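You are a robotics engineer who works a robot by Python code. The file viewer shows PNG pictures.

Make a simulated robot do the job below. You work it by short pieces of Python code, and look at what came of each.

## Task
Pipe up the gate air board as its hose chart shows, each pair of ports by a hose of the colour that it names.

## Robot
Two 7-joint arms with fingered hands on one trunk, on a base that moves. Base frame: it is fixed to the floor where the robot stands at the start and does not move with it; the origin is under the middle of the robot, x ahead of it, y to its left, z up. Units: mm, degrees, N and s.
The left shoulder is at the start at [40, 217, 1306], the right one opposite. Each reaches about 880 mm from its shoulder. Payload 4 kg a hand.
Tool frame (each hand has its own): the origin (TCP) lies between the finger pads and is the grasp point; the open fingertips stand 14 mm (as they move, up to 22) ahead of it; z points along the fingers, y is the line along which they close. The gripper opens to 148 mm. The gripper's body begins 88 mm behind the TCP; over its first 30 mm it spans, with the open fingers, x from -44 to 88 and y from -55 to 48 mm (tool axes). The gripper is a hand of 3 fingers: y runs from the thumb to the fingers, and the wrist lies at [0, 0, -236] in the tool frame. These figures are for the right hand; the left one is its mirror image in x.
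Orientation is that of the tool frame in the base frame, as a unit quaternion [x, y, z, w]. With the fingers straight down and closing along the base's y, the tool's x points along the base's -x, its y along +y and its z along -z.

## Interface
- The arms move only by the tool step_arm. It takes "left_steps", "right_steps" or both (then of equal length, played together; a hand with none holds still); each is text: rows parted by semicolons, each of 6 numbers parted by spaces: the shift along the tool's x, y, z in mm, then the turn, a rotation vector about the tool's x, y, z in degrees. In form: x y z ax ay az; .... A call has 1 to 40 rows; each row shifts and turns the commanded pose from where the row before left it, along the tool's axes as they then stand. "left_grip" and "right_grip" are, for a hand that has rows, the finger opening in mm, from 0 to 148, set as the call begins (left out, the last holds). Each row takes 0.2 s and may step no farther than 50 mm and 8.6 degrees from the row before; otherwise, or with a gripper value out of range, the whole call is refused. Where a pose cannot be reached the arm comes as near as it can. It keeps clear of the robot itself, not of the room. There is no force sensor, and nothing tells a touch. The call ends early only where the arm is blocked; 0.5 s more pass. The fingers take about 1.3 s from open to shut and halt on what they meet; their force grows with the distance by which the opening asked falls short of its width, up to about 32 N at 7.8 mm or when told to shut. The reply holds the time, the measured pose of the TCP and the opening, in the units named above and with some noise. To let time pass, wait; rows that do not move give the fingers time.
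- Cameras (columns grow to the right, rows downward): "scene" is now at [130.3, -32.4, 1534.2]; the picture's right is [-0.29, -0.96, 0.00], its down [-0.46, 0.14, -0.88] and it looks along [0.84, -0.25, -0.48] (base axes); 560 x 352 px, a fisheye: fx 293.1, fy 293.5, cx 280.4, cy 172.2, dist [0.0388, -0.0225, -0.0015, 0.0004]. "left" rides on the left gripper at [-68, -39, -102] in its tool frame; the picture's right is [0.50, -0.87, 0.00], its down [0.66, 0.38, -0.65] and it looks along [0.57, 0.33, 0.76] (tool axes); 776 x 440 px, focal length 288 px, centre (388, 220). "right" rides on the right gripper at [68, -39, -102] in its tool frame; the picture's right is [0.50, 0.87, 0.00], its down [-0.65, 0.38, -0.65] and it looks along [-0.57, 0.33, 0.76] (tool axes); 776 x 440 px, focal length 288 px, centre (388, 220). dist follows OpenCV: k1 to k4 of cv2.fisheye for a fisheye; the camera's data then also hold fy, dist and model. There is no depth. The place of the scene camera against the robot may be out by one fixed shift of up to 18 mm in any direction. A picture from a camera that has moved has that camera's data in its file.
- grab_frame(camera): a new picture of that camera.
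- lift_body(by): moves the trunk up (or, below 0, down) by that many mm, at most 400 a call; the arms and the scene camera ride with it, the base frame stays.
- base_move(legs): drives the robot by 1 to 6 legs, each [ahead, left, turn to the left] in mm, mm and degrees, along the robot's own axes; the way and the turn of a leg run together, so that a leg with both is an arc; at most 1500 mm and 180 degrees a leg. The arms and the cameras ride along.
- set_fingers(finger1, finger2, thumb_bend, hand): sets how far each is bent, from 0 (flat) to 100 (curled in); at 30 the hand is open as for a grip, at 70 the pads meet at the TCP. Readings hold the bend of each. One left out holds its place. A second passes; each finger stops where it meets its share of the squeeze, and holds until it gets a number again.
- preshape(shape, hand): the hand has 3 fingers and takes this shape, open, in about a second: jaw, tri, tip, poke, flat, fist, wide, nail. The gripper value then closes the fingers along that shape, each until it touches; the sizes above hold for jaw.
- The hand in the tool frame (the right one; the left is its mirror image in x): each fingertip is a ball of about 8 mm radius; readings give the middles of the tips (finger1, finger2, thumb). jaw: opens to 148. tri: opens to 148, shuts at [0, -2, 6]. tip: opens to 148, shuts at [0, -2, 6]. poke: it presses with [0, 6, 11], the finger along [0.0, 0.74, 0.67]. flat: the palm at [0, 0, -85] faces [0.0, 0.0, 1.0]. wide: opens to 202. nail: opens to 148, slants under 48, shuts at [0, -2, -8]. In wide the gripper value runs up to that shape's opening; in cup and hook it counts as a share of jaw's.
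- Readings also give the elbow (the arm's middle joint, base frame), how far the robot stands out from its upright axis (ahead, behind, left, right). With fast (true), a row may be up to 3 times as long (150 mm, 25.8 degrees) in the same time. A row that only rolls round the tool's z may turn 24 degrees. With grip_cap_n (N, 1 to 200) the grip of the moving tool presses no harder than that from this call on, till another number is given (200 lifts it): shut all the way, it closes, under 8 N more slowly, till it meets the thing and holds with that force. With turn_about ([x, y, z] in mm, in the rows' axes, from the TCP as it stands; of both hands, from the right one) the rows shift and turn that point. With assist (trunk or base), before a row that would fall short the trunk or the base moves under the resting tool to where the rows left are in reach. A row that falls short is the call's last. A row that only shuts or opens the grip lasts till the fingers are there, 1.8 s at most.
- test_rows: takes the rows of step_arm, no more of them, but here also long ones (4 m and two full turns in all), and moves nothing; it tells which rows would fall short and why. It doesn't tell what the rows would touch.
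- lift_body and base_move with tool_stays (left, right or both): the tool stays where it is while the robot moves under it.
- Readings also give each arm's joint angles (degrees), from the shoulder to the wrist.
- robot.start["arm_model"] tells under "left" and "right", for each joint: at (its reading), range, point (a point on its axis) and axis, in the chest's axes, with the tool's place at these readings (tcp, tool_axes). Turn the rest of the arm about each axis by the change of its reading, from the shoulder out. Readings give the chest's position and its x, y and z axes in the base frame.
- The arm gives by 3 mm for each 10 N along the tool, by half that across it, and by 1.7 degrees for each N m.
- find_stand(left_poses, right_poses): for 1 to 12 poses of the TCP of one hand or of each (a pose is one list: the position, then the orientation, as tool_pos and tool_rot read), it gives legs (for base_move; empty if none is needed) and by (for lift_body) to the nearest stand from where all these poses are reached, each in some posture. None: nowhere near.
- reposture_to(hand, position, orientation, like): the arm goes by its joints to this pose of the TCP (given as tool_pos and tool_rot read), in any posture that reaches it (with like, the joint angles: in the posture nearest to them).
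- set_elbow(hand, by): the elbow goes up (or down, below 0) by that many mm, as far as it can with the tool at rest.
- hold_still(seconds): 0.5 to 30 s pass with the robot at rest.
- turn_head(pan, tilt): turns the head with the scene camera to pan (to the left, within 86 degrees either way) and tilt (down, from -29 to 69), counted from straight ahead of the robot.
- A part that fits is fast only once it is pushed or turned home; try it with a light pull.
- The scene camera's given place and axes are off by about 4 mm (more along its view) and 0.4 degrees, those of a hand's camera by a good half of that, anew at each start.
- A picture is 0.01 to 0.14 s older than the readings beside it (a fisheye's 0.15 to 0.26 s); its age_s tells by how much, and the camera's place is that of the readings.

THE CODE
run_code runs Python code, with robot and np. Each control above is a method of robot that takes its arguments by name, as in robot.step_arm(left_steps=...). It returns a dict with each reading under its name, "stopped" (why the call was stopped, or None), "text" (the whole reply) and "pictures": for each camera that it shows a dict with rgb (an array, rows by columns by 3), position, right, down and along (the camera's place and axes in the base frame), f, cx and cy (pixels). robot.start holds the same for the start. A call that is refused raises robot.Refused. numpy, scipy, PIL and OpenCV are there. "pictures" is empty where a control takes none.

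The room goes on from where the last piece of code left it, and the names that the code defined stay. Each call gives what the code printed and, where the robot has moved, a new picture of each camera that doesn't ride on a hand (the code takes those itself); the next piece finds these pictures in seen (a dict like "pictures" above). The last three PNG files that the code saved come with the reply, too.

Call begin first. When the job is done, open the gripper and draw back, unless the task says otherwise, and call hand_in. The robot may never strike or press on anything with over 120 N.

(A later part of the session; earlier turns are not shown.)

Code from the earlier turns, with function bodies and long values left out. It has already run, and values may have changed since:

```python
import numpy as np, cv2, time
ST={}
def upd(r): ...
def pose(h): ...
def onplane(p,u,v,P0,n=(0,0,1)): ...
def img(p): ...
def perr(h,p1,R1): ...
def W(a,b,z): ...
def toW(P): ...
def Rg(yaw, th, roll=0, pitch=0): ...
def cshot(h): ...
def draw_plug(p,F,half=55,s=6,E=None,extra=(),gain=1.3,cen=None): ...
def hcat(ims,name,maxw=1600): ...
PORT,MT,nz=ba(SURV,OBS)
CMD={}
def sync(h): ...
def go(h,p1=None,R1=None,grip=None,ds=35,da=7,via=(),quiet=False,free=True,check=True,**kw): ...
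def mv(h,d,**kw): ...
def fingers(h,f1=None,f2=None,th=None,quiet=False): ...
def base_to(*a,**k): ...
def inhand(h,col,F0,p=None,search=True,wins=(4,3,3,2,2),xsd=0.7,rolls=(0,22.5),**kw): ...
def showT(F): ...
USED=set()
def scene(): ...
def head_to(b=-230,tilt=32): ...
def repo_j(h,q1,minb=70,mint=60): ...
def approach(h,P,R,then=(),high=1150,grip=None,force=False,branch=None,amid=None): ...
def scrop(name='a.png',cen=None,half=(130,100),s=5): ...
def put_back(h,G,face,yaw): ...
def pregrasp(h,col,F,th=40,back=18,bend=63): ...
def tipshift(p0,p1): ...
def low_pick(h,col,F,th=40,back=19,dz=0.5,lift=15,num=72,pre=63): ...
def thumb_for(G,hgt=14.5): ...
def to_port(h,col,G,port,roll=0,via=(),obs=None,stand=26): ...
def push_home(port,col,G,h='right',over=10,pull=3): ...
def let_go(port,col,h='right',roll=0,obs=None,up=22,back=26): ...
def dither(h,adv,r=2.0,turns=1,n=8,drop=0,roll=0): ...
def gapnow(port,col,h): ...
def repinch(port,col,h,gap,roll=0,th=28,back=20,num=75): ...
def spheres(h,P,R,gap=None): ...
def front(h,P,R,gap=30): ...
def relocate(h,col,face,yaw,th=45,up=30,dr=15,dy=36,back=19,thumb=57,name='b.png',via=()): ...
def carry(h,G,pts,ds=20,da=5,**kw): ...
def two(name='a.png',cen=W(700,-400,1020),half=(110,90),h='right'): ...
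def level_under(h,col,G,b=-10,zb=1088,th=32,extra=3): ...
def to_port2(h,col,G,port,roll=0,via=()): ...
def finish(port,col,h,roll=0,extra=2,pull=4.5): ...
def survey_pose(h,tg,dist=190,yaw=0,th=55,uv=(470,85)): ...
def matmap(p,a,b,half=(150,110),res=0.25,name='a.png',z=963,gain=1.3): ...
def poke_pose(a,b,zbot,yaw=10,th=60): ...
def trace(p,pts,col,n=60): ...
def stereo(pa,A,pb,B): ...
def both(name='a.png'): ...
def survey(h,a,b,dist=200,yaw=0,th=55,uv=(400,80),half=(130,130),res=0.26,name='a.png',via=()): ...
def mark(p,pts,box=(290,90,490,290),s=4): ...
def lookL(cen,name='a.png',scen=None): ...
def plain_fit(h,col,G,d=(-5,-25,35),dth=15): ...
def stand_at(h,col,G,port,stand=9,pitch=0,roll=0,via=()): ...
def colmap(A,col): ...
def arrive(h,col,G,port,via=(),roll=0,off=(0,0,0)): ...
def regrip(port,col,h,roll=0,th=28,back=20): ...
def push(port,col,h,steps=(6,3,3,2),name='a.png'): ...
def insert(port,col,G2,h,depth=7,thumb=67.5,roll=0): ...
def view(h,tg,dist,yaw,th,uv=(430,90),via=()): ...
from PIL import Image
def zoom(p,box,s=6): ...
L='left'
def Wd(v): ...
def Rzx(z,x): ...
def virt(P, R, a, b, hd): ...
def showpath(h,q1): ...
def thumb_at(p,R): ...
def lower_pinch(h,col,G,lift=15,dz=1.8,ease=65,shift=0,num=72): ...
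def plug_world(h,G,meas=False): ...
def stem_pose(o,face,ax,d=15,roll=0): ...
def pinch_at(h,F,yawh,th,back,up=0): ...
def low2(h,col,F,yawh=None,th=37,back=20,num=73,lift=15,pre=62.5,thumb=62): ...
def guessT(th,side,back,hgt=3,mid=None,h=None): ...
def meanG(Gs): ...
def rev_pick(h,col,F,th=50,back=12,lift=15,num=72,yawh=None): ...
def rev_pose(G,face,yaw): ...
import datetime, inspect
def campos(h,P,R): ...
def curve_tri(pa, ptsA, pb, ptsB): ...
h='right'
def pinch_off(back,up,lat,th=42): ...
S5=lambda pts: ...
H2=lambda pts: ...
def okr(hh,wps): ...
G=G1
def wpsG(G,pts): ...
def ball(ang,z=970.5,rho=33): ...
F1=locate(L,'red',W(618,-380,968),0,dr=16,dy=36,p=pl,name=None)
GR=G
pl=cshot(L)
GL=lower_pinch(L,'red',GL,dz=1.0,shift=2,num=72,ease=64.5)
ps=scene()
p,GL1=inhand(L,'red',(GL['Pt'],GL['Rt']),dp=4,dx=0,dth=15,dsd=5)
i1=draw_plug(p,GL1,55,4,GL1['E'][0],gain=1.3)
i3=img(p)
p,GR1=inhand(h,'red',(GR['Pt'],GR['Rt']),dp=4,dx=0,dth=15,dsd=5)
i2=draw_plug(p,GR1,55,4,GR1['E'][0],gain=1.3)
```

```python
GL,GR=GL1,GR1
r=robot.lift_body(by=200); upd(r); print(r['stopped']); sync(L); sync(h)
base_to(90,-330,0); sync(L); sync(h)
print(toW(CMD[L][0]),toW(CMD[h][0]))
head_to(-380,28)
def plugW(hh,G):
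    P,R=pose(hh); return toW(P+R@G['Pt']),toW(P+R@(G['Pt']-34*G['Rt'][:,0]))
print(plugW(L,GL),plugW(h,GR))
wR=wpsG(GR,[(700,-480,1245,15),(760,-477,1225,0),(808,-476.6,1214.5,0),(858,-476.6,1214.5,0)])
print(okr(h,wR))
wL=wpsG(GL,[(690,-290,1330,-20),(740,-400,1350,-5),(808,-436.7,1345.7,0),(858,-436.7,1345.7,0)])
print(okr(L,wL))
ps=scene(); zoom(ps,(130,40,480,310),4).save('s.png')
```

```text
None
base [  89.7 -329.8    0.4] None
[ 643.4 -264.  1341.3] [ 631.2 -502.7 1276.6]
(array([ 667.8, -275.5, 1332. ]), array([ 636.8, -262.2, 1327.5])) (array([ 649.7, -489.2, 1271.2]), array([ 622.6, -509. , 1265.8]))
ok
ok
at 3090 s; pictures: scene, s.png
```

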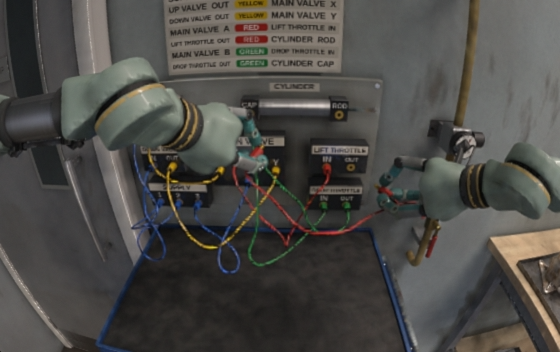

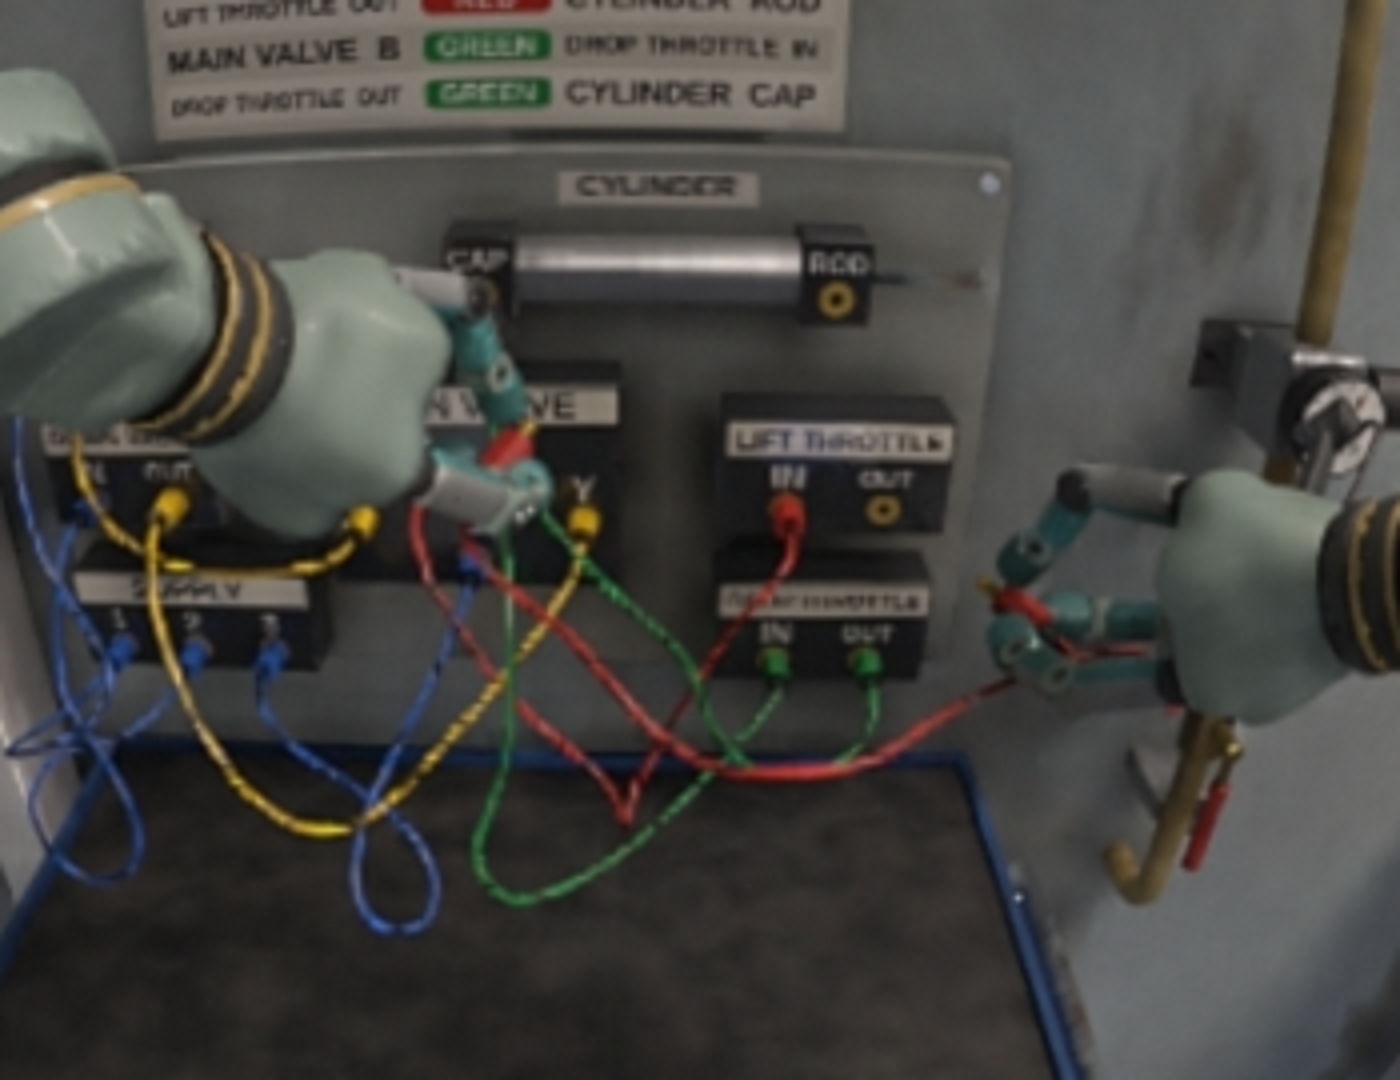

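```python
carry(L,GL,[(680,-295,1310,-20)],ds=10,da=4)
G2=arrive(h,'red',GR,'LOUT',via=[(700,-480,1245,15),(760,-477,1225,0)])
p=cshot(h); img(p).save('r.png')
```

```text
left at [ 660.5 -283.9 1319.8] err [ 1.5  1.3 -1.2] [-0.   0.2 -0.1] q [ 125.   32. -102.  112. -121.   68.   47.] elb [ 399.   55. 1478.]
right at [ 787.5 -477.3 1219.4] err [ 0.1 -0.9 -1.1] [0.1 0.1 0. ] q [ 115.   28. -115.   95. -140.   71.   62.] elb [ 440. -695. 1428.]
   in tool: face [-0.4 -8.9 21.1] tip [ -0.6 -18.3  31.6] theta 41.8 side -0.8 pinch [-18.3  -0.4   0.6] n 42 16 med 0.16 sd [0.2 0.3 0.4 1.5 0.8 0.3]
[[13.3, 2.6, 7.2], [-13.2, 2.9, 6.9], [-0.2, -21.0, 6.5]]
right at [ 804.3 -475.6 1220.2] err [ 0.6  1.2 -1.2] [-0.4 -0.1  0.2] q [ 114.   27. -114.   90. -137.   68.   58.] elb [ 447. -688. 1427.]
   rings [('LOUT', 9.72, 48)] cam fix [0.3 0.1 0.3]
   tip-port [-8.1  1.2 -1.1] yaw 0.2 pitch 1.0
   rings [('LOUT', 9.86, 41)] cam fix [0.7 0.  0.6]
   tip-port [-8.4 -0.9  1.2] yaw 0.1 pitch 1.0
at 3104 s; pictures: scene, a.png, r.png
```

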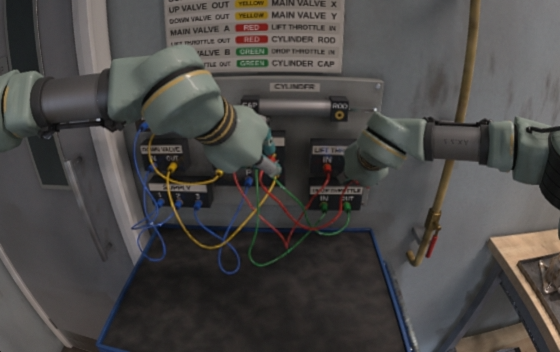

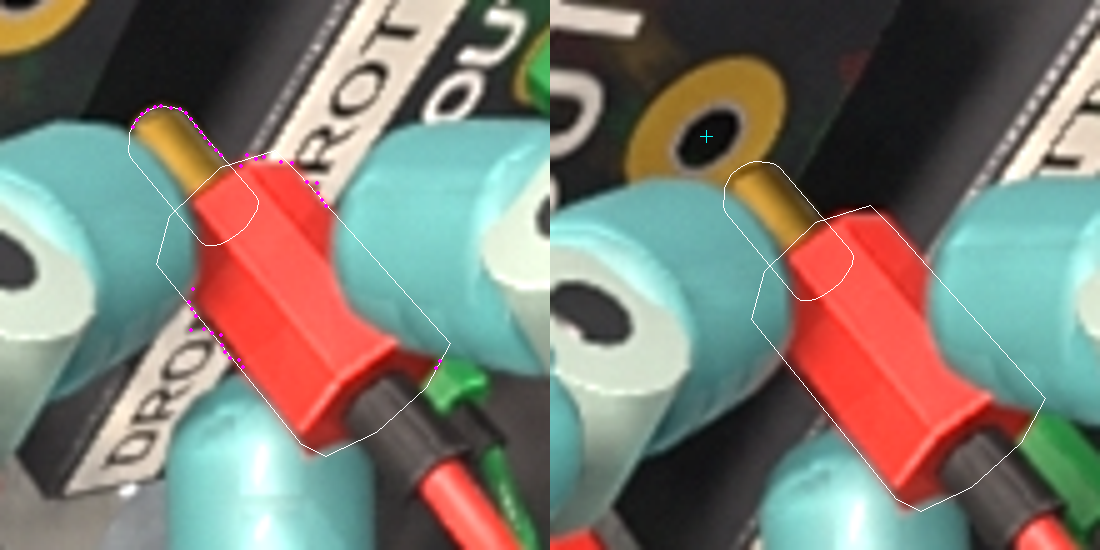

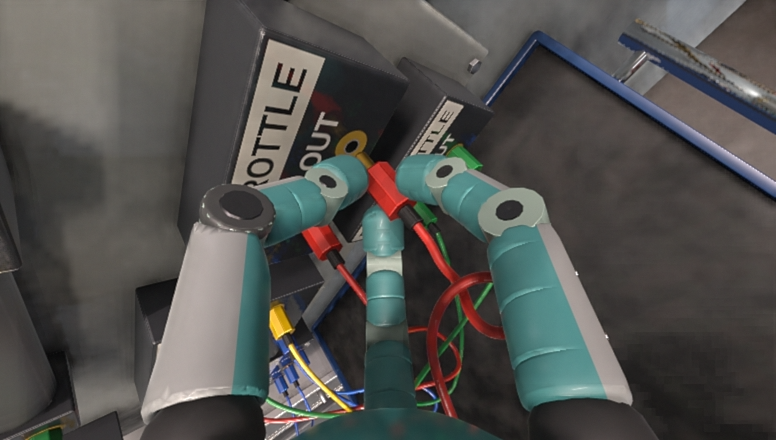

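```python
g=insert('LOUT','red',G2,h); print(g,USED)
```

```text
right at [ 817.8 -477.5 1220.6] err [-1.5 -0.9 -0.3] [-0.1 -0.   0. ] q [ 112.   26. -113.   86. -135.   67.   56.] elb [ 449. -683. 1421.]
   rings [] cam fix [0. 0. 0.]
   tip-port [ 6.   1.2 -0.7] yaw 0.2 pitch 0.9
right bend [66.0, 67.0, 68.0] tips [[13.0, 4.5, 7.8], [-12.4, 4.3, 7.0], [-0.4, -13.7, 7.4]]
  seat LOUT right [-5.7  0.2  0. ] coarse 4.0 n 20 med 0.21 []
     yield [-2.1 -1.2  2.3] [[13.3, 6.7, 7.4], [-12.8, 5.3, 7.7], [-0.2, -11.1, 5.5]]
  seat LOUT right [-5.7 -0.5 -0.3] coarse 4.0 n 18 med 0.15 []
     yield [-1.9  0.   3.4] [[13.3, 6.7, 7.4], [-13.2, 6.7, 7.3], [-0.5, -9.9, 5.3]]
  seat LOUT right [-5.6 -0.6 -0.4] coarse 3.0 n 20 med 0.18 []
     yield [-5.7  1.   3.3] [[13.7, 8.3, 8.3], [-12.0, 6.3, 7.1], [-0.5, -9.9, 5.3]]
gap 5.57038070147325
  seat LOUT right [-4.6 -0.5 -0.2] coarse 2.0 n 69 med 0.15 []
     yield [ 0.6 -0.3 -0.4] [[21.0, 11.4, 5.9], [-20.7, 12.1, 6.3], [0.0, -20.8, 4.6]]
free gap 4.629310353498887
right bend [67.0, 68.0, 63.0] tips [[13.7, 5.0, 4.1], [-12.1, 3.3, 5.6], [0.1, -21.4, 6.0]]
  seat LOUT right [-2.3  0.3  0. ] coarse 0.0 n 32 med 0.11 []
     yield [-3.4  0.4 -0.7] [[13.7, 6.1, 6.2], [-12.1, 5.3, 4.3], [0.9, -13.6, 7.2]]
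  seat LOUT right [ 0.5 -0.8 -0.4] coarse 0.0 n 32 med 0.30 []
     yield [-2.9  0.4 -0.3] [[14.2, 7.5, 5.7], [-12.6, 6.2, 5.2], [-0.5, -11.0, 5.1]]
gap -0.5414169033276757
  push yield [-4.7  0.5 -0.3]
  seat LOUT right [0.5 0.4 0.5] coarse 0.0 n 30 med 0.21 []
     yield [ 4.5  0.6 -1.5] [[13.8, 5.3, 6.1], [-12.0, 3.9, 5.2], [0.9, -13.8, 8.0]]
  gap under pull -0.5488299825438518
  seat LOUT right [-1.4 -0.1 -0. ] coarse 0.0 n 61 med 0.10 ['ROD']
-0.5414169033276757 {'RIN', 'S3', 'UIN', 'A', 'P', 'ROUT', 'B', 'DOUT', 'S2', 'DIN', 'X', 'S1', 'Y', 'UOUT', 'CAP', 'LIN', 'LOUT'}
at 3149 s; pictures: scene, b.png, c.png, a.png
```

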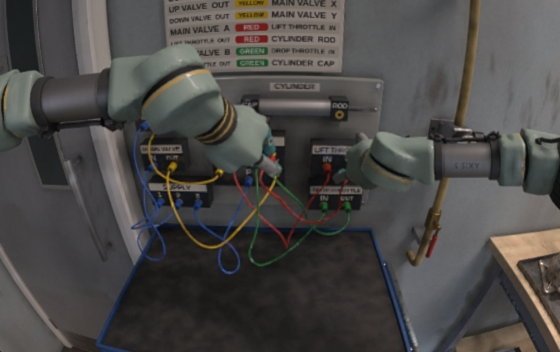

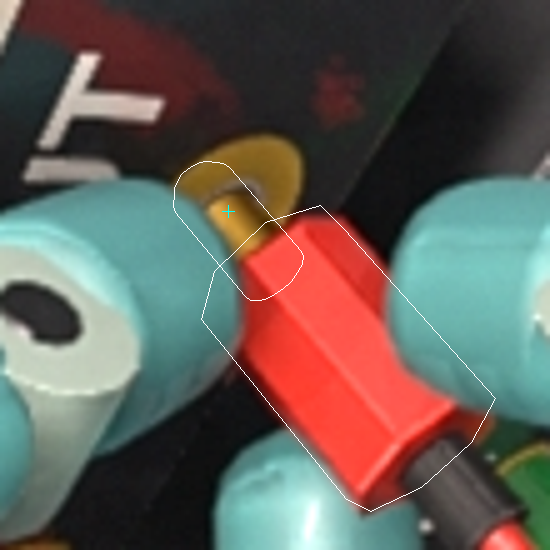

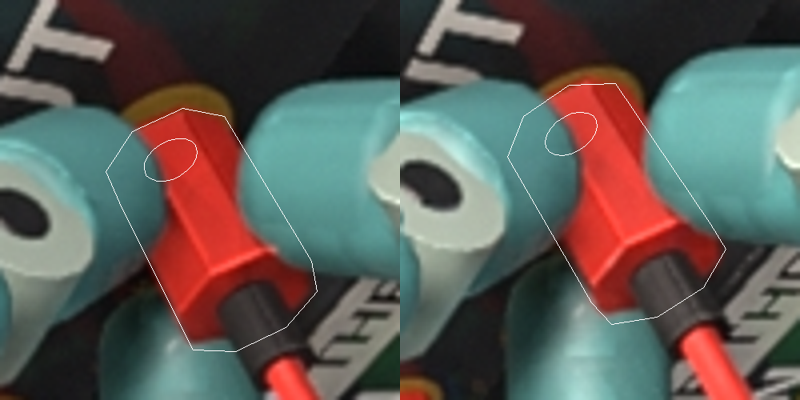

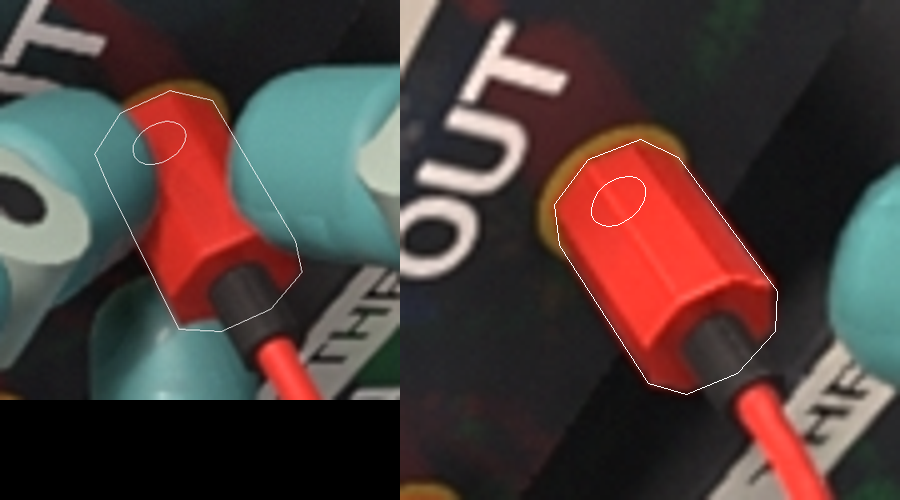

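```python
ims=[]
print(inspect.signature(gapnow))
for d in ((0,0,0),(-10,0,6),(-15,-10,6)):
    if any(d): mv(h,d,ds=6,quiet=True,free=False)
    g,im=gapnow('LOUT','red',h); ims.append(im)
hcat(ims,'a.png')
p=cshot(h); img(p).save('r.png')
```

```text
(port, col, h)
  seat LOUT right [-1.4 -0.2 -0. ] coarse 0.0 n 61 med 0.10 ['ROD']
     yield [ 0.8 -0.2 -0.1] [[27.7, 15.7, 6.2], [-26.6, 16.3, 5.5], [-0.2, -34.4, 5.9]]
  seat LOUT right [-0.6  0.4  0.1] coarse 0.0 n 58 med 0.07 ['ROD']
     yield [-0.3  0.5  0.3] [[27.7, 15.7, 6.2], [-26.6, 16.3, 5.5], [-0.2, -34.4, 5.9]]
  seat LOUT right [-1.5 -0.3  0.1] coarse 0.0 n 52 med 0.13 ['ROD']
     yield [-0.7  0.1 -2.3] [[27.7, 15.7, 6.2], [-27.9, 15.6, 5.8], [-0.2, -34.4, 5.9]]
at 3153 s; pictures: scene, a.png, r.png
```

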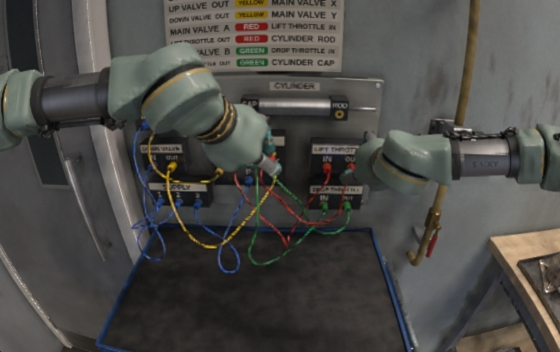

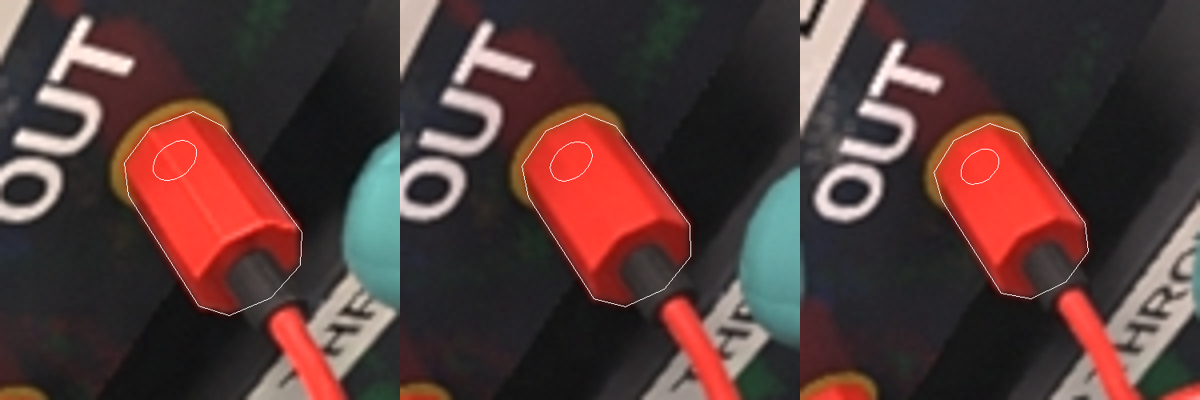

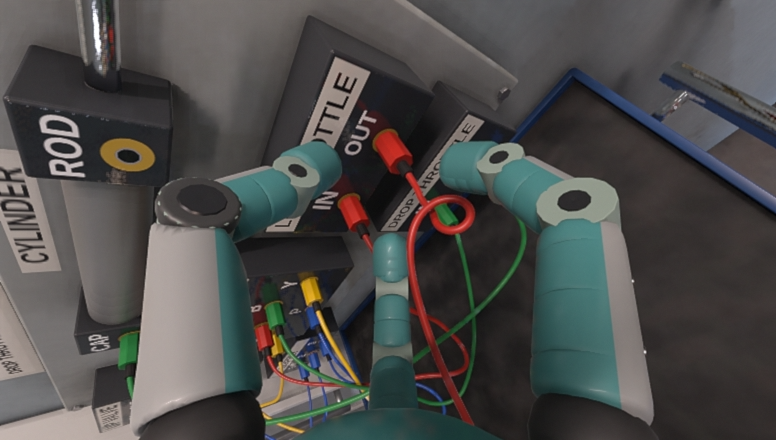

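```python
mv(h,(25,10,-12),ds=6,quiet=True,free=False)
fingers(h,61,61,62,quiet=True)
repinch('LOUT','red',h,0.6,roll=0,back=20)
dither(h,5,r=1.5,turns=2)
g,im=gapnow('LOUT','red',h)
finish('LOUT','red',h,0,extra=1.5,pull=5)
```

```text
right bend [67.0, 67.0, 66.0] tips [[13.0, 4.4, 5.9], [-12.7, 4.3, 6.1], [0.8, -15.8, 6.1]]
  seat LOUT right [-2.6  0.7  0.4] coarse 0.0 n 35 med 0.27 []
     yield [-3.3 -1.1  0.9] [[13.2, 8.4, 5.6], [-13.6, 5.9, 6.0], [0.1, -10.0, 5.8]]
  push yield [-3.4 -1.  -0.9]
  seat LOUT right [-2.  -0.5 -0.5] coarse 0.0 n 30 med 0.26 []
     yield [ 3.9 -0.7 -0.5] [[14.1, 5.9, 5.9], [-13.1, 5.3, 5.9], [0.2, -10.7, 6.0]]
  gap under pull 1.9904828116019433
  seat LOUT right [-0.8 -0.  -0.1] coarse 1.0 n 62 med 0.07 ['ROD']
at 3174 s; pictures: scene, a.png
```

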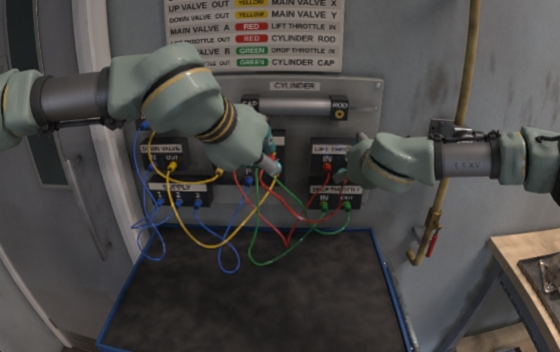

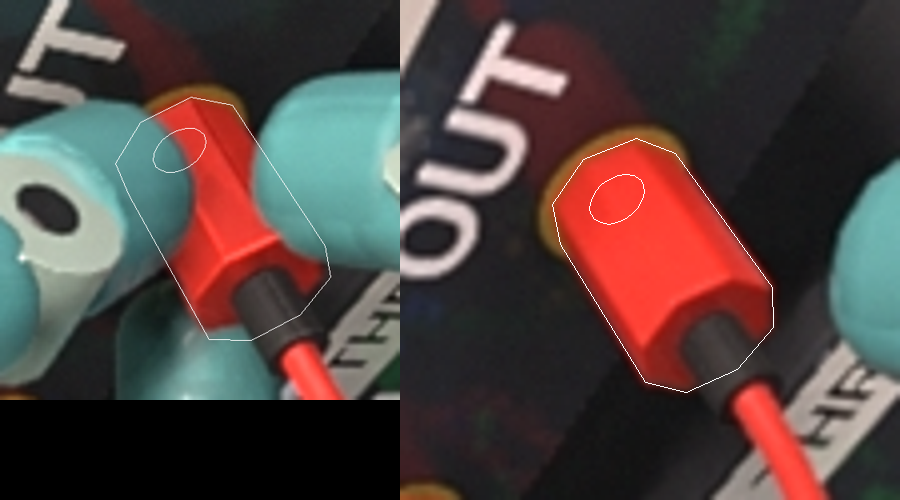

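```python
P0=CMD[h][0].copy(); R0=CMD[h][1].copy()
go(h,P0+W(-50,-10,40),Rg(5,34),ds=10)
go(h,W(640,-600,1290),Rg(30,40),ds=20)
go(h,W(560,-720,1230),Rg(50,42),ds=30)
G2=arrive(L,'red',GL,'ROD',via=[(700,-360,1335,-12),(750,-425,1350,-3)])
p=cshot(L); img(p).save('l.png')
```

```text
right at [ 749.8 -487.4 1281.4] err [-1.4 -0.7 -2.4] [ 0.1 -0.1  0. ] q [ 122.   36. -113.  107. -142.   69.   62.] elb [ 406. -737. 1456.]
right at [ 640.  -601.1 1290.4] err [-0.  -1.1  0.4] [0.2 0.2 0. ] q [ 132.   66. -115.  115. -102.   56.    8.] elb [ 271. -871. 1405.]
right at [ 560.7 -720.1 1229.6] err [ 0.7 -0.1 -0.4] [ 0.  -0.  -0.2] q [ 128.   87. -113.  105.  -79.   74.  -54.] elb [ 181. -914. 1321.]
left at [ 786.3 -435.7 1355.5] err [ 0.9 -1.1 -1.2] [ 0.1 -0.   0.1] q [ 121.   -8. -104.   54. -118.   78.   41.] elb [ 438. -192. 1475.]
   in tool: face [  1.5 -10.9  20.8] tip [  1.7 -22.9  28. ] theta 59.2 side 0.9 pinch [-18.6  -0.    3. ] n 54 7 med 0.09 sd [0.4 0.3 0.5 1.1 1.2 0.9]
[[-11.9, 1.3, 7.4], [15.4, 5.9, 10.1], [0.1, -20.6, 5.9]]
!! check
at 3185 s; pictures: scene, a.png, l.png
```

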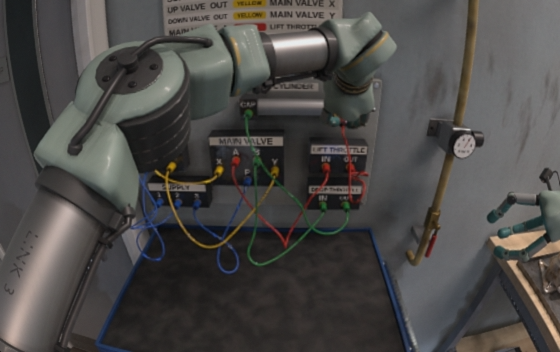

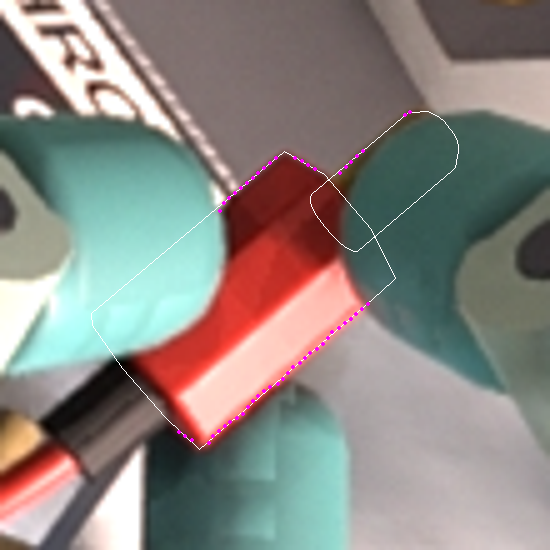

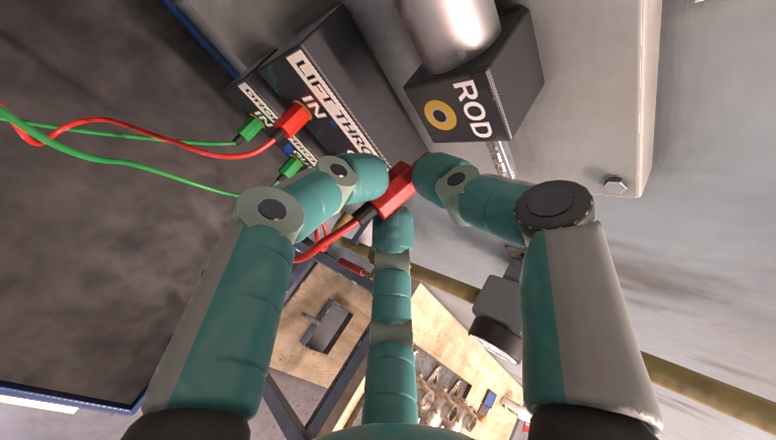

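```python
GL=G2
n=Wd((1,0,0))
for uv in [(405,85),(418,114),(431,141),(488,68),(508,139),(440,115)]:
    print(uv,toW(onplane(p,*uv,W(849.5,0,0),n)))
fingers(L,th=59.5,quiet=True)
p,GL=inhand(L,'red',(GL['Pt'],GL['Rt']),dp=4,dx=0,dth=12,dsd=5); showT(GL); print(ST['left_fingertips'])
hcat([zoom(p,(380,40,560,200),4),draw_plug(p,GL,55,5,GL['E'][0],gain=1.3)],'a.png')
```

```text
(405, 85) [ 849.5 -416.1 1334.2]
(418, 114) [ 849.5 -434.1 1332.3]
(431, 141) [ 849.5 -453.9 1330.8]
(488, 68) [ 849.5 -417.3 1380.7]
(508, 139) [ 849.5 -454.3 1379. ]
(440, 115) [ 849.5 -436.4 1346.6]
   in tool: face [  1.8 -10.7  21.2] tip [  2.1 -22.7  28.5] theta 58.9 side 1.4 pinch [-18.7   0.1   3.3] n 80 28 med 0.14 sd [0.2 0.2 0.3 1.  0.6 0.5]
[[-11.9, 1.3, 7.4], [15.4, 5.9, 10.1], [0.1, -28.4, 6.2]]
at 3186 s; pictures: scene, a.png
```

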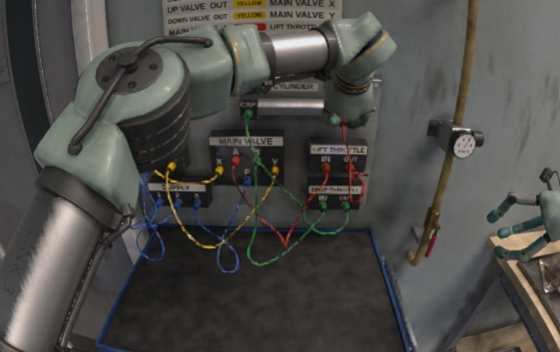

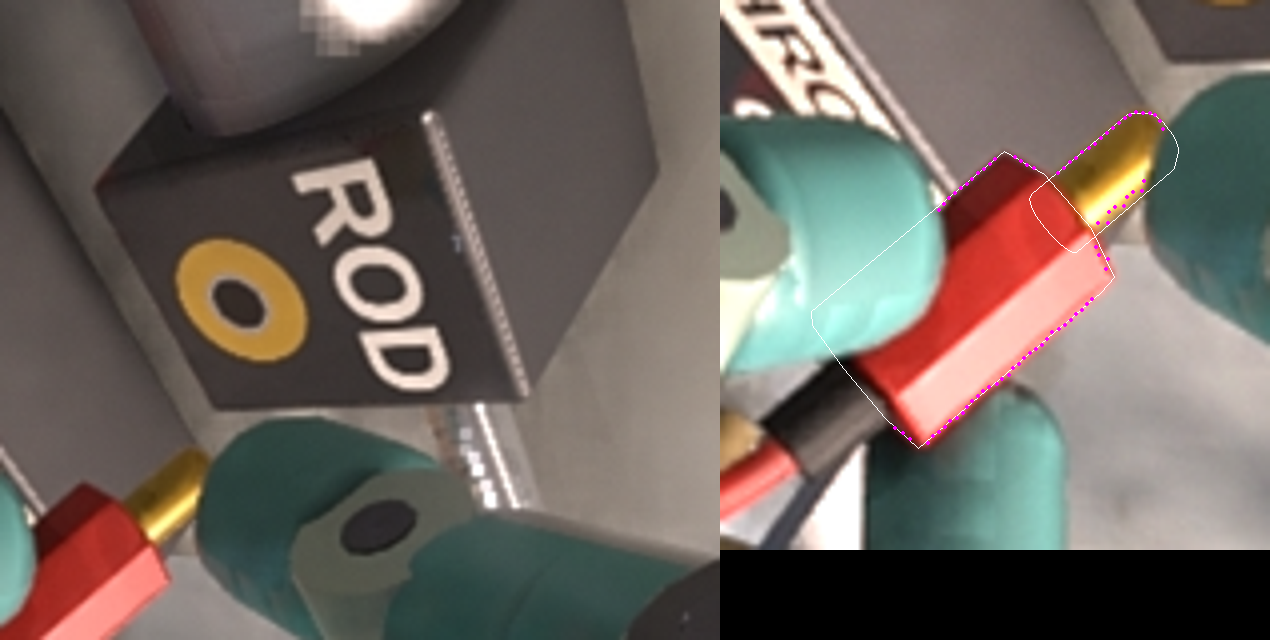

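```python
fingers(L,th=61.5,quiet=True)
Rr=Rg(1,35); tT=GL['Pt']+14*GL['Rt'][:,0]
def tipat(a,z): return W(a,-436.7,z)-Rr@tT,Rr
print(okr(L,[tipat(830,1323),tipat(855,1323),tipat(855,1342)]))
go(L,*tipat(838,1323),ds=10,da=4)
go(L,*tipat(854.5,1323),ds=4,free=False)
p=cshot(L); i1=zoom(p,(330,90,490,250),3)
mv(L,(0,0,10),ds=2.5,free=False)
p=cshot(L); i2=zoom(p,(330,90,490,250),3)
hcat([i1,i2],'a.png'); print(ST['left_fingertips'])
```

```text
ok
left at [ 801.9 -435.4 1320.5] err [ 0.2 -0.2 -0.2] [-0.2 -0.1 -0. ] q [ 119.   -9. -110.   58. -128.   76.   55.] elb [ 447. -205. 1460.]
left at [ 818.5 -435.6 1319.5] err [ 0.4 -0.4 -1.2] [-0.1 -0.1 -0.1] q [ 117.  -11. -110.   52. -127.   75.   52.] elb [ 448. -210. 1447.]
left at [ 820.1 -436.3 1328.3] err [ 2.  -1.1 -2.4] [-0.1 -0.1 -0.1] q [ 117.  -11. -109.   50. -126.   75.   50.] elb [ 448. -215. 1450.]
[[-11.9, 2.8, 7.5], [14.8, 7.3, 9.4], [-0.5, -24.2, 5.9]]
at 3193 s; pictures: scene, a.png
```

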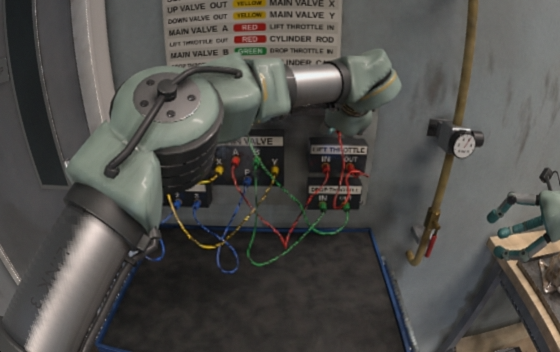

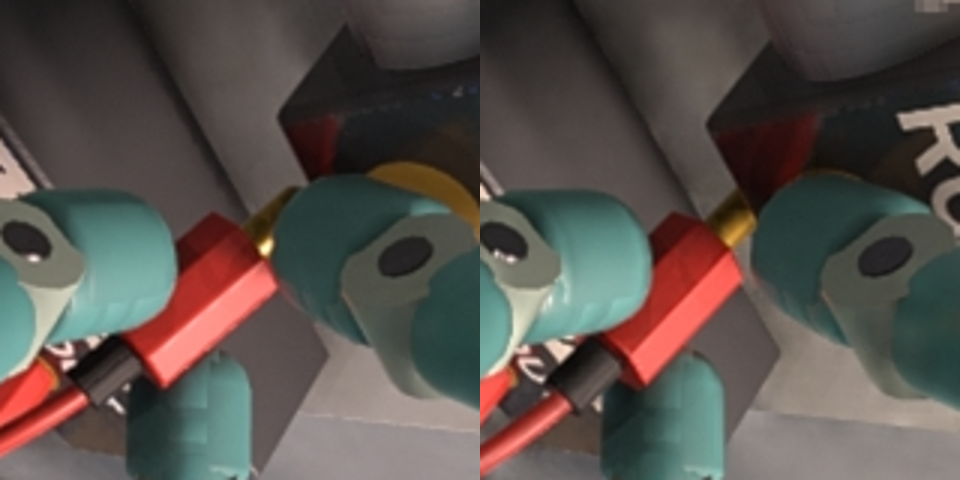

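```python
ims=[]; Gk=GL
for k in range(2):
    mv(L,(0,0,4),ds=2,free=False)
    p,Gk=inhand(L,'red',(Gk['Pt'],Gk['Rt']),dp=3,dx=0,dth=15,dsd=5); showT(Gk); print(ST['left_fingertips'])
    ims.append(draw_plug(p,Gk,55,5,Gk['E'][0],gain=1.3))
hcat(ims,'a.png')
```

```text
left at [ 819.3 -436.  1334.4] err [ 1.2 -0.7 -0.3] [-0.1 -0.1 -0.1] q [ 118.  -12. -109.   50. -126.   75.   49.] elb [ 445. -217. 1452.]
   in tool: face [ 1.3 -5.2 25.6] tip [  1.6 -14.2  36.3] theta 40.0 side 1.3 pinch [-19.7  -0.    3.2] n 58 14 med 0.07 sd [0.3 0.3 0.4 1.9 1.5 1.4]
[[-11.9, 2.8, 7.5], [14.8, 7.3, 9.4], [-0.5, -24.2, 5.9]]
left at [ 819.3 -435.8 1337.8] err [ 1.1 -0.6 -0.9] [-0.1 -0.1 -0.1] q [ 118.  -12. -109.   50. -125.   75.   48.] elb [ 446. -219. 1455.]
   in tool: face [ 1.3 -3.2 26.9] tip [  1.6 -11.   38.6] theta 33.5 side 1.3 pinch [-19.9   0.1   3.3] n 50 10 med 0.05 sd [0.3 0.2 0.4 1.8 0.9 0.9]
[[-11.9, 2.8, 7.5], [14.8, 7.3, 9.4], [-0.5, -24.2, 5.9]]
at 3195 s; pictures: scene, a.png
```

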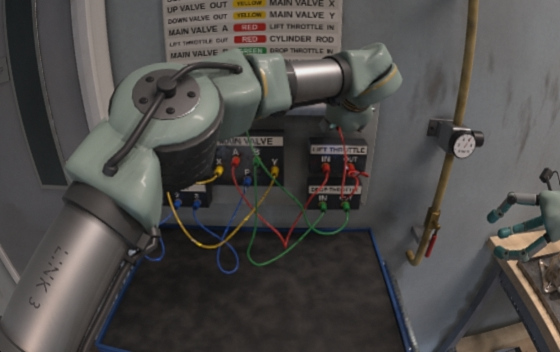

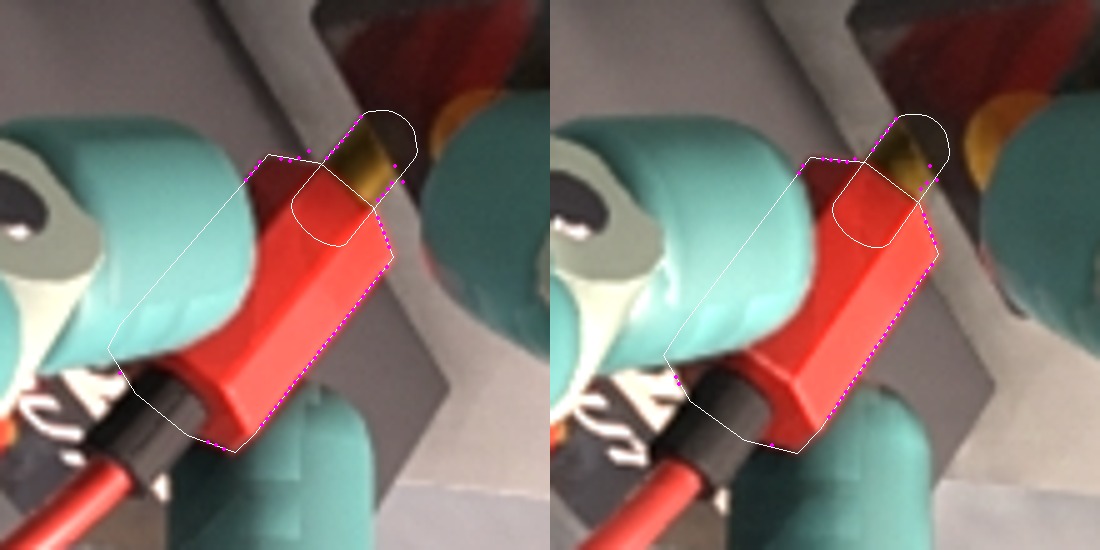

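```python
mv(L,(0,0,-3),ds=3,free=False,quiet=True)
mv(L,(-25,0,0),ds=6,free=False,quiet=True)
fingers(L,th=63,quiet=True)
G2=arrive(L,'red',Gk,'ROD')
```

```text
left at [ 784.2 -435.3 1356.3] err [-0.1  0.7 -1.5] [ 0.2  0.1 -0.1] q [ 123.   -9. -109.   61. -127.   79.   55.] elb [ 433. -200. 1485.]
   in tool: face [ 1.  -7.8 23.3] tip [  0.9 -18.2  32.7] theta 48.1 side -0.4 pinch [-19.5  -0.1   2.6] n 60 18 med 0.08 sd [0.3 0.1 0.3 1.9 0.6 0.5]
[[-11.9, 2.8, 7.5], [14.8, 7.3, 9.4], [0.4, -20.3, 6.6]]
!! check
at 3200 s; pictures: scene, a.png
```

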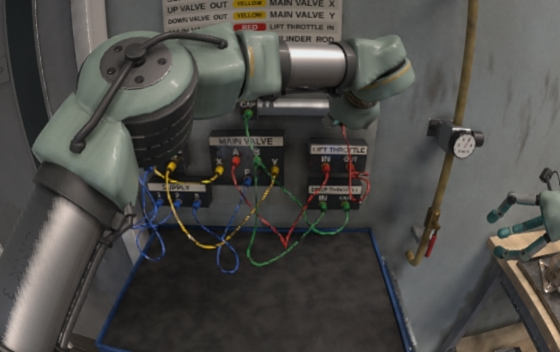

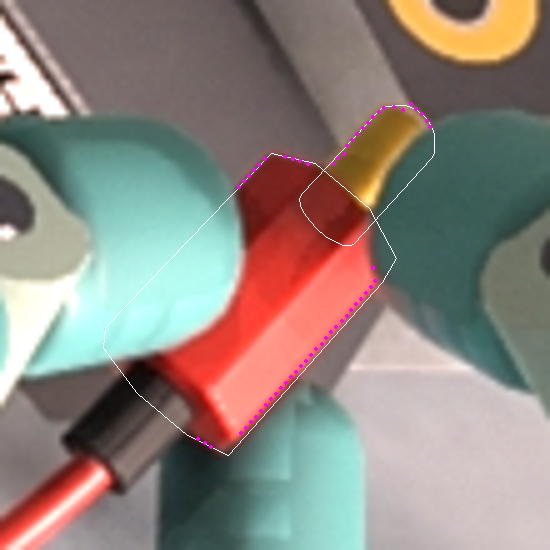

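```python
GL=G2
G2=stand_at(L,'red',GL,'ROD',9,pitch=6)
p,GL=inhand(L,'red',(GL['Pt'],GL['Rt']),dp=3,dx=0,dth=10,dsd=5); showT(GL); print(ST['left_fingertips'])
im=draw_plug(p,GL,55,5,GL['E'][0],gain=1.3)
th=np.degrees(np.arctan2(-GL['Rt'][1,0],GL['Rt'][2,0]))
hcat([im]+G2['ims'],'a.png')
```

```text
left at [ 803.6 -435.7 1353.5] err [ 0.5 -0.3 -0.6] [ 0.3 -0.1 -0. ] q [ 119.  -13. -106.   42. -117.   81.   35.] elb [ 438. -225. 1463.]
   rings [('ROD', 9.76, 45)] cam fix [ 0.7 -0.6  1. ]
   tip-port [-8.8  0.3 -0.1] yaw 0.0 pitch 6.3
   in tool: face [ 1.3 -7.4 23.9] tip [  1.5 -17.7  33.4] theta 47.0 side 0.9 pinch [-19.6  -0.    2.8] n 51 13 med 0.06 sd [0.4 0.2 0.5 1.2 0.8 0.6]
[[-11.9, 2.8, 7.5], [14.8, 7.3, 9.4], [0.4, -20.3, 6.6]]
at 3203 s; pictures: scene, a.png
```

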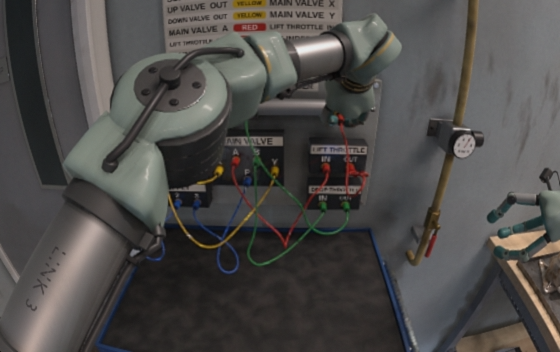

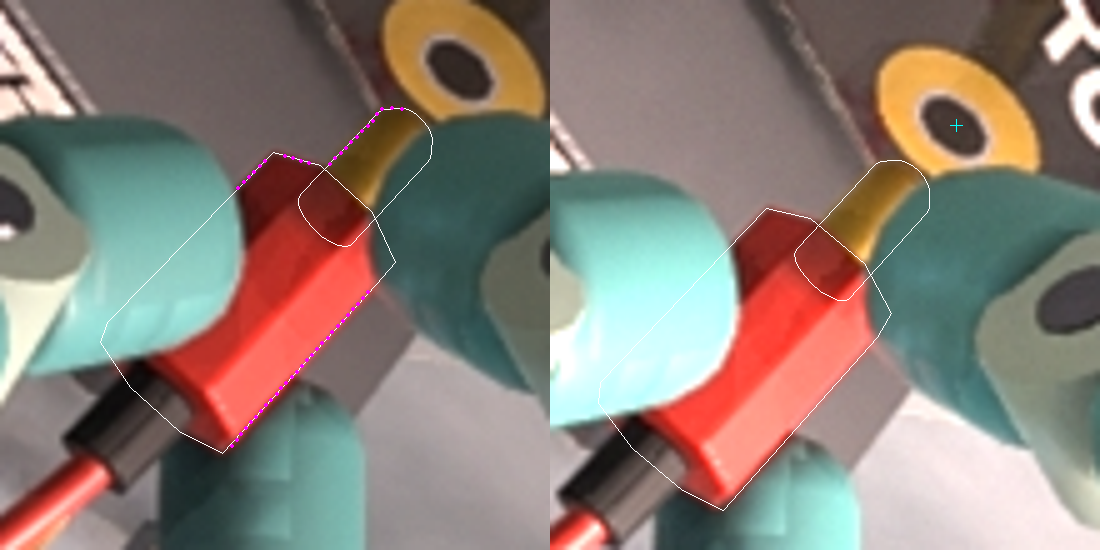

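```python
fingers(L,th=64,quiet=True)
G2=stand_at(L,'red',GL,'ROD',9,pitch=6)
g=insert('ROD','red',G2,L); print(g,USED)
```

```text
left at [ 803.1 -436.1 1353.8] err [ 0.5 -0.3 -0.5] [ 0.3 -0.1  0. ] q [ 120.  -14. -107.   42. -118.   81.   37.] elb [ 435. -234. 1464.]
   rings [('ROD', 9.66, 47)] cam fix [-0.1  0.7 -0.4]
   tip-port [-8.6 -0.  -0.1] yaw -0.0 pitch 6.0
left at [ 815.7 -435.9 1354.4] err [-2.7  0.   0.1] [ 0.1  0.1 -0.1] q [ 118.  -17. -107.   32. -116.   80.   30.] elb [ 434. -253. 1447.]
   rings [] cam fix [0. 0. 0.]
   tip-port [ 4.7 -0.3  0.7] yaw -0.0 pitch 5.9
left bend [67.0, 64.0, 66.0] tips [[-11.9, 2.8, 7.5], [14.8, 7.3, 9.4], [0.2, -13.4, 6.4]]
  seat ROD left [-6.9  0.9 -0.6] coarse 9.0 n 25 med 0.20 []
     yield [-2.3 -2.4  1.5] [[-11.6, 3.8, 8.1], [13.8, 8.2, 10.9], [0.2, -13.4, 6.4]]
  seat ROD left [-5.   0.2 -0.2] coarse 4.0 n 37 med 0.10 []
     yield [-2.2 -1.1  1.6] [[-12.1, 5.1, 7.1], [14.3, 9.5, 9.6], [0.2, -13.4, 6.4]]
  seat ROD left [-4.3 -0.1 -0.1] coarse 2.0 n 35 med 0.13 []
     yield [-4.9 -0.7  1.6] [[-12.1, 5.1, 7.1], [14.3, 9.5, 9.6], [0.2, -13.4, 6.4]]
gap 4.282038158056499
  seat ROD left [-4.3  0.3 -0.3] coarse 3.0 n 70 med 0.07 []
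     yield [ 0.5  0.2 -1. ] [[-21.9, 12.2, 7.0], [20.8, 11.5, 5.7], [-0.4, -19.2, 5.7]]
free gap 4.327478416416484
left bend [68.0, 67.0, 61.0] tips [[-12.4, 3.1, 5.3], [13.3, 5.4, 4.4], [-0.1, -23.1, 4.9]]
  seat ROD left [-2.  -0.3  0.1] coarse 0.0 n 30 med 0.18 []
     yield [-3.6 -0.1  0.4] [[-12.2, 6.0, 4.9], [12.7, 6.5, 5.1], [0.2, -14.1, 7.3]]
  seat ROD left [0.7 0.5 0.5] coarse 0.0 n 26 med 0.23 []
     yield [-3.8 -0.4  0.4] [[-12.2, 6.0, 4.9], [12.3, 6.3, 5.5], [-0.4, -13.3, 6.2]]
gap -0.6645771463526323
  push yield [-5.4 -0.6  0.5]
  seat ROD left [ 0.4 -0.4  0.1] coarse 1.0 n 25 med 0.19 []
     yield [ 2.8  0.4 -1.9] [[-13.1, 3.5, 5.1], [13.2, 4.5, 5.5], [0.6, -15.1, 8.6]]
  gap under pull -0.3773396289019267
  seat ROD left [-0.1 -0.2 -0.1] coarse 0.0 n 63 med 0.15 []
-0.6645771463526323 {'RIN', 'S3', 'ROD', 'UIN', 'A', 'P', 'ROUT', 'B', 'DOUT', 'S2', 'DIN', 'X', 'S1', 'Y', 'UOUT', 'CAP', 'LIN', 'LOUT'}
at 3251 s; pictures: scene, b.png, c.png, a.png
```

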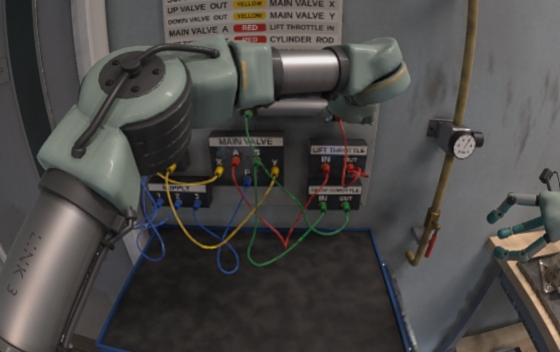

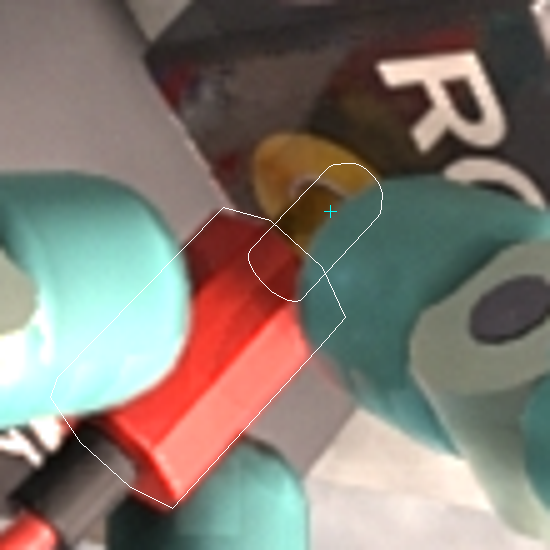

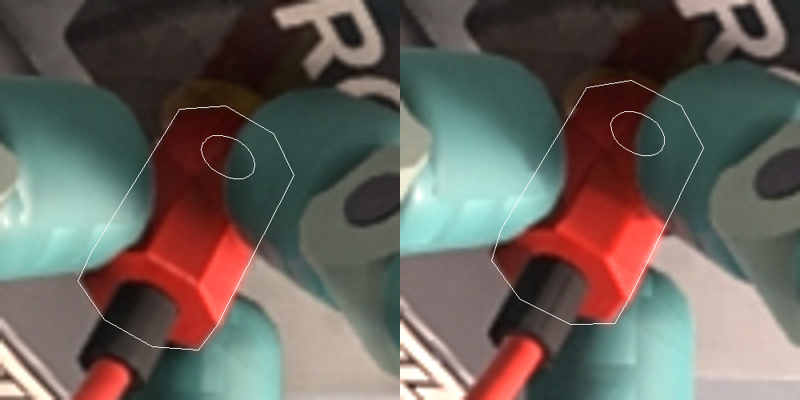

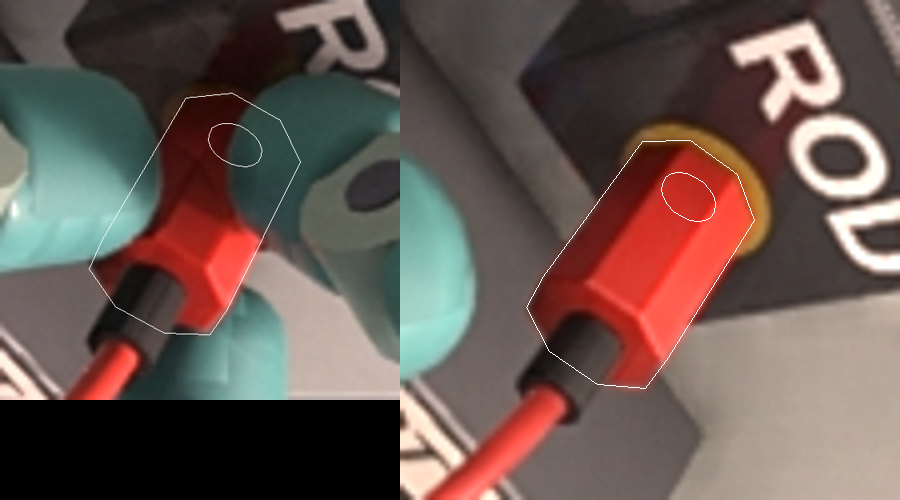

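```python
P0=CMD[L][0].copy(); R0=CMD[L][1].copy()
go(L,P0+W(-60,0,35),R0,ds=12)
go(L,W(620,-330,1400),Rg(-20,40),ds=25)
go(L,W(540,60,1330),Rg(-25,42),ds=35)
head_to(-290,8)
ps=scene(); img(ps).resize((1680,1056),Image.BICUBIC).save('s.png')
print(sorted(PORT), {k:np.round(toW(v),1) for k,v in PORT.items()})
```

```text
left at [ 739.7 -437.8 1408.6] err [-0.3 -1.1 -1.4] [ 0. -0.  0.] q [ 128.   -5. -104.   73. -136.   87.   59.] elb [ 420. -175. 1516.]
left at [ 620.4 -330.4 1399.3] err [ 0.4 -0.4 -0.7] [ 0.  -0.1  0.1] q [ 131.   24.  -93.  108. -121.   84.   47.] elb [ 386.   10. 1527.]
left at [ 542.1   60.7 1329.4] err [ 2.1  0.7 -0.6] [-0.1  0.2 -0.1] q [ 130.   86.  -93.  115. -103.   88.  -17.] elb [ 173.  244. 1337.]
['A', 'B', 'CAP', 'DIN', 'DOUT', 'LIN', 'LOUT', 'P', 'RIN', 'ROD', 'ROUT', 'S1', 'S2', 'S3', 'UIN', 'UOUT', 'X', 'Y'] {'UIN': array([ 848.6,   21.4, 1324.9]), 'UOUT': array([ 848.5,  -34.6, 1324.9]), 'DIN': array([ 848.6,   21.5, 1214.8]), 'DOUT': array([ 848.5,  -34.5, 1214.8]), 'S1': array([ 848.6,   23.6, 1104.7]), 'S2': array([ 848.5,  -31.4, 1104.7]), 'S3': array([ 848.5,  -86.4, 1104.6]), 'X': array([ 848.5, -158.5, 1204.7]), 'A': array([ 848.5, -201.5, 1230.6]), 'B': array([ 848.5, -251.6, 1230.5]), 'Y': array([ 848.5, -294.7, 1204.5]), 'P': array([ 848.5, -226.6, 1176.5]), 'CAP': array([ 848.5, -236.8, 1345.8]), 'ROD': array([ 848.5, -436.7, 1345.7]), 'LIN': array([ 848.5, -416.7, 1214.5]), 'LOUT': array([ 848.5, -476.6, 1214.5]), 'RIN': array([ 848.5, -416.6, 1104.3]), 'ROUT': array([ 848.5, -476.6, 1104.3])}
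at 3260 s; pictures: scene, s.png
```

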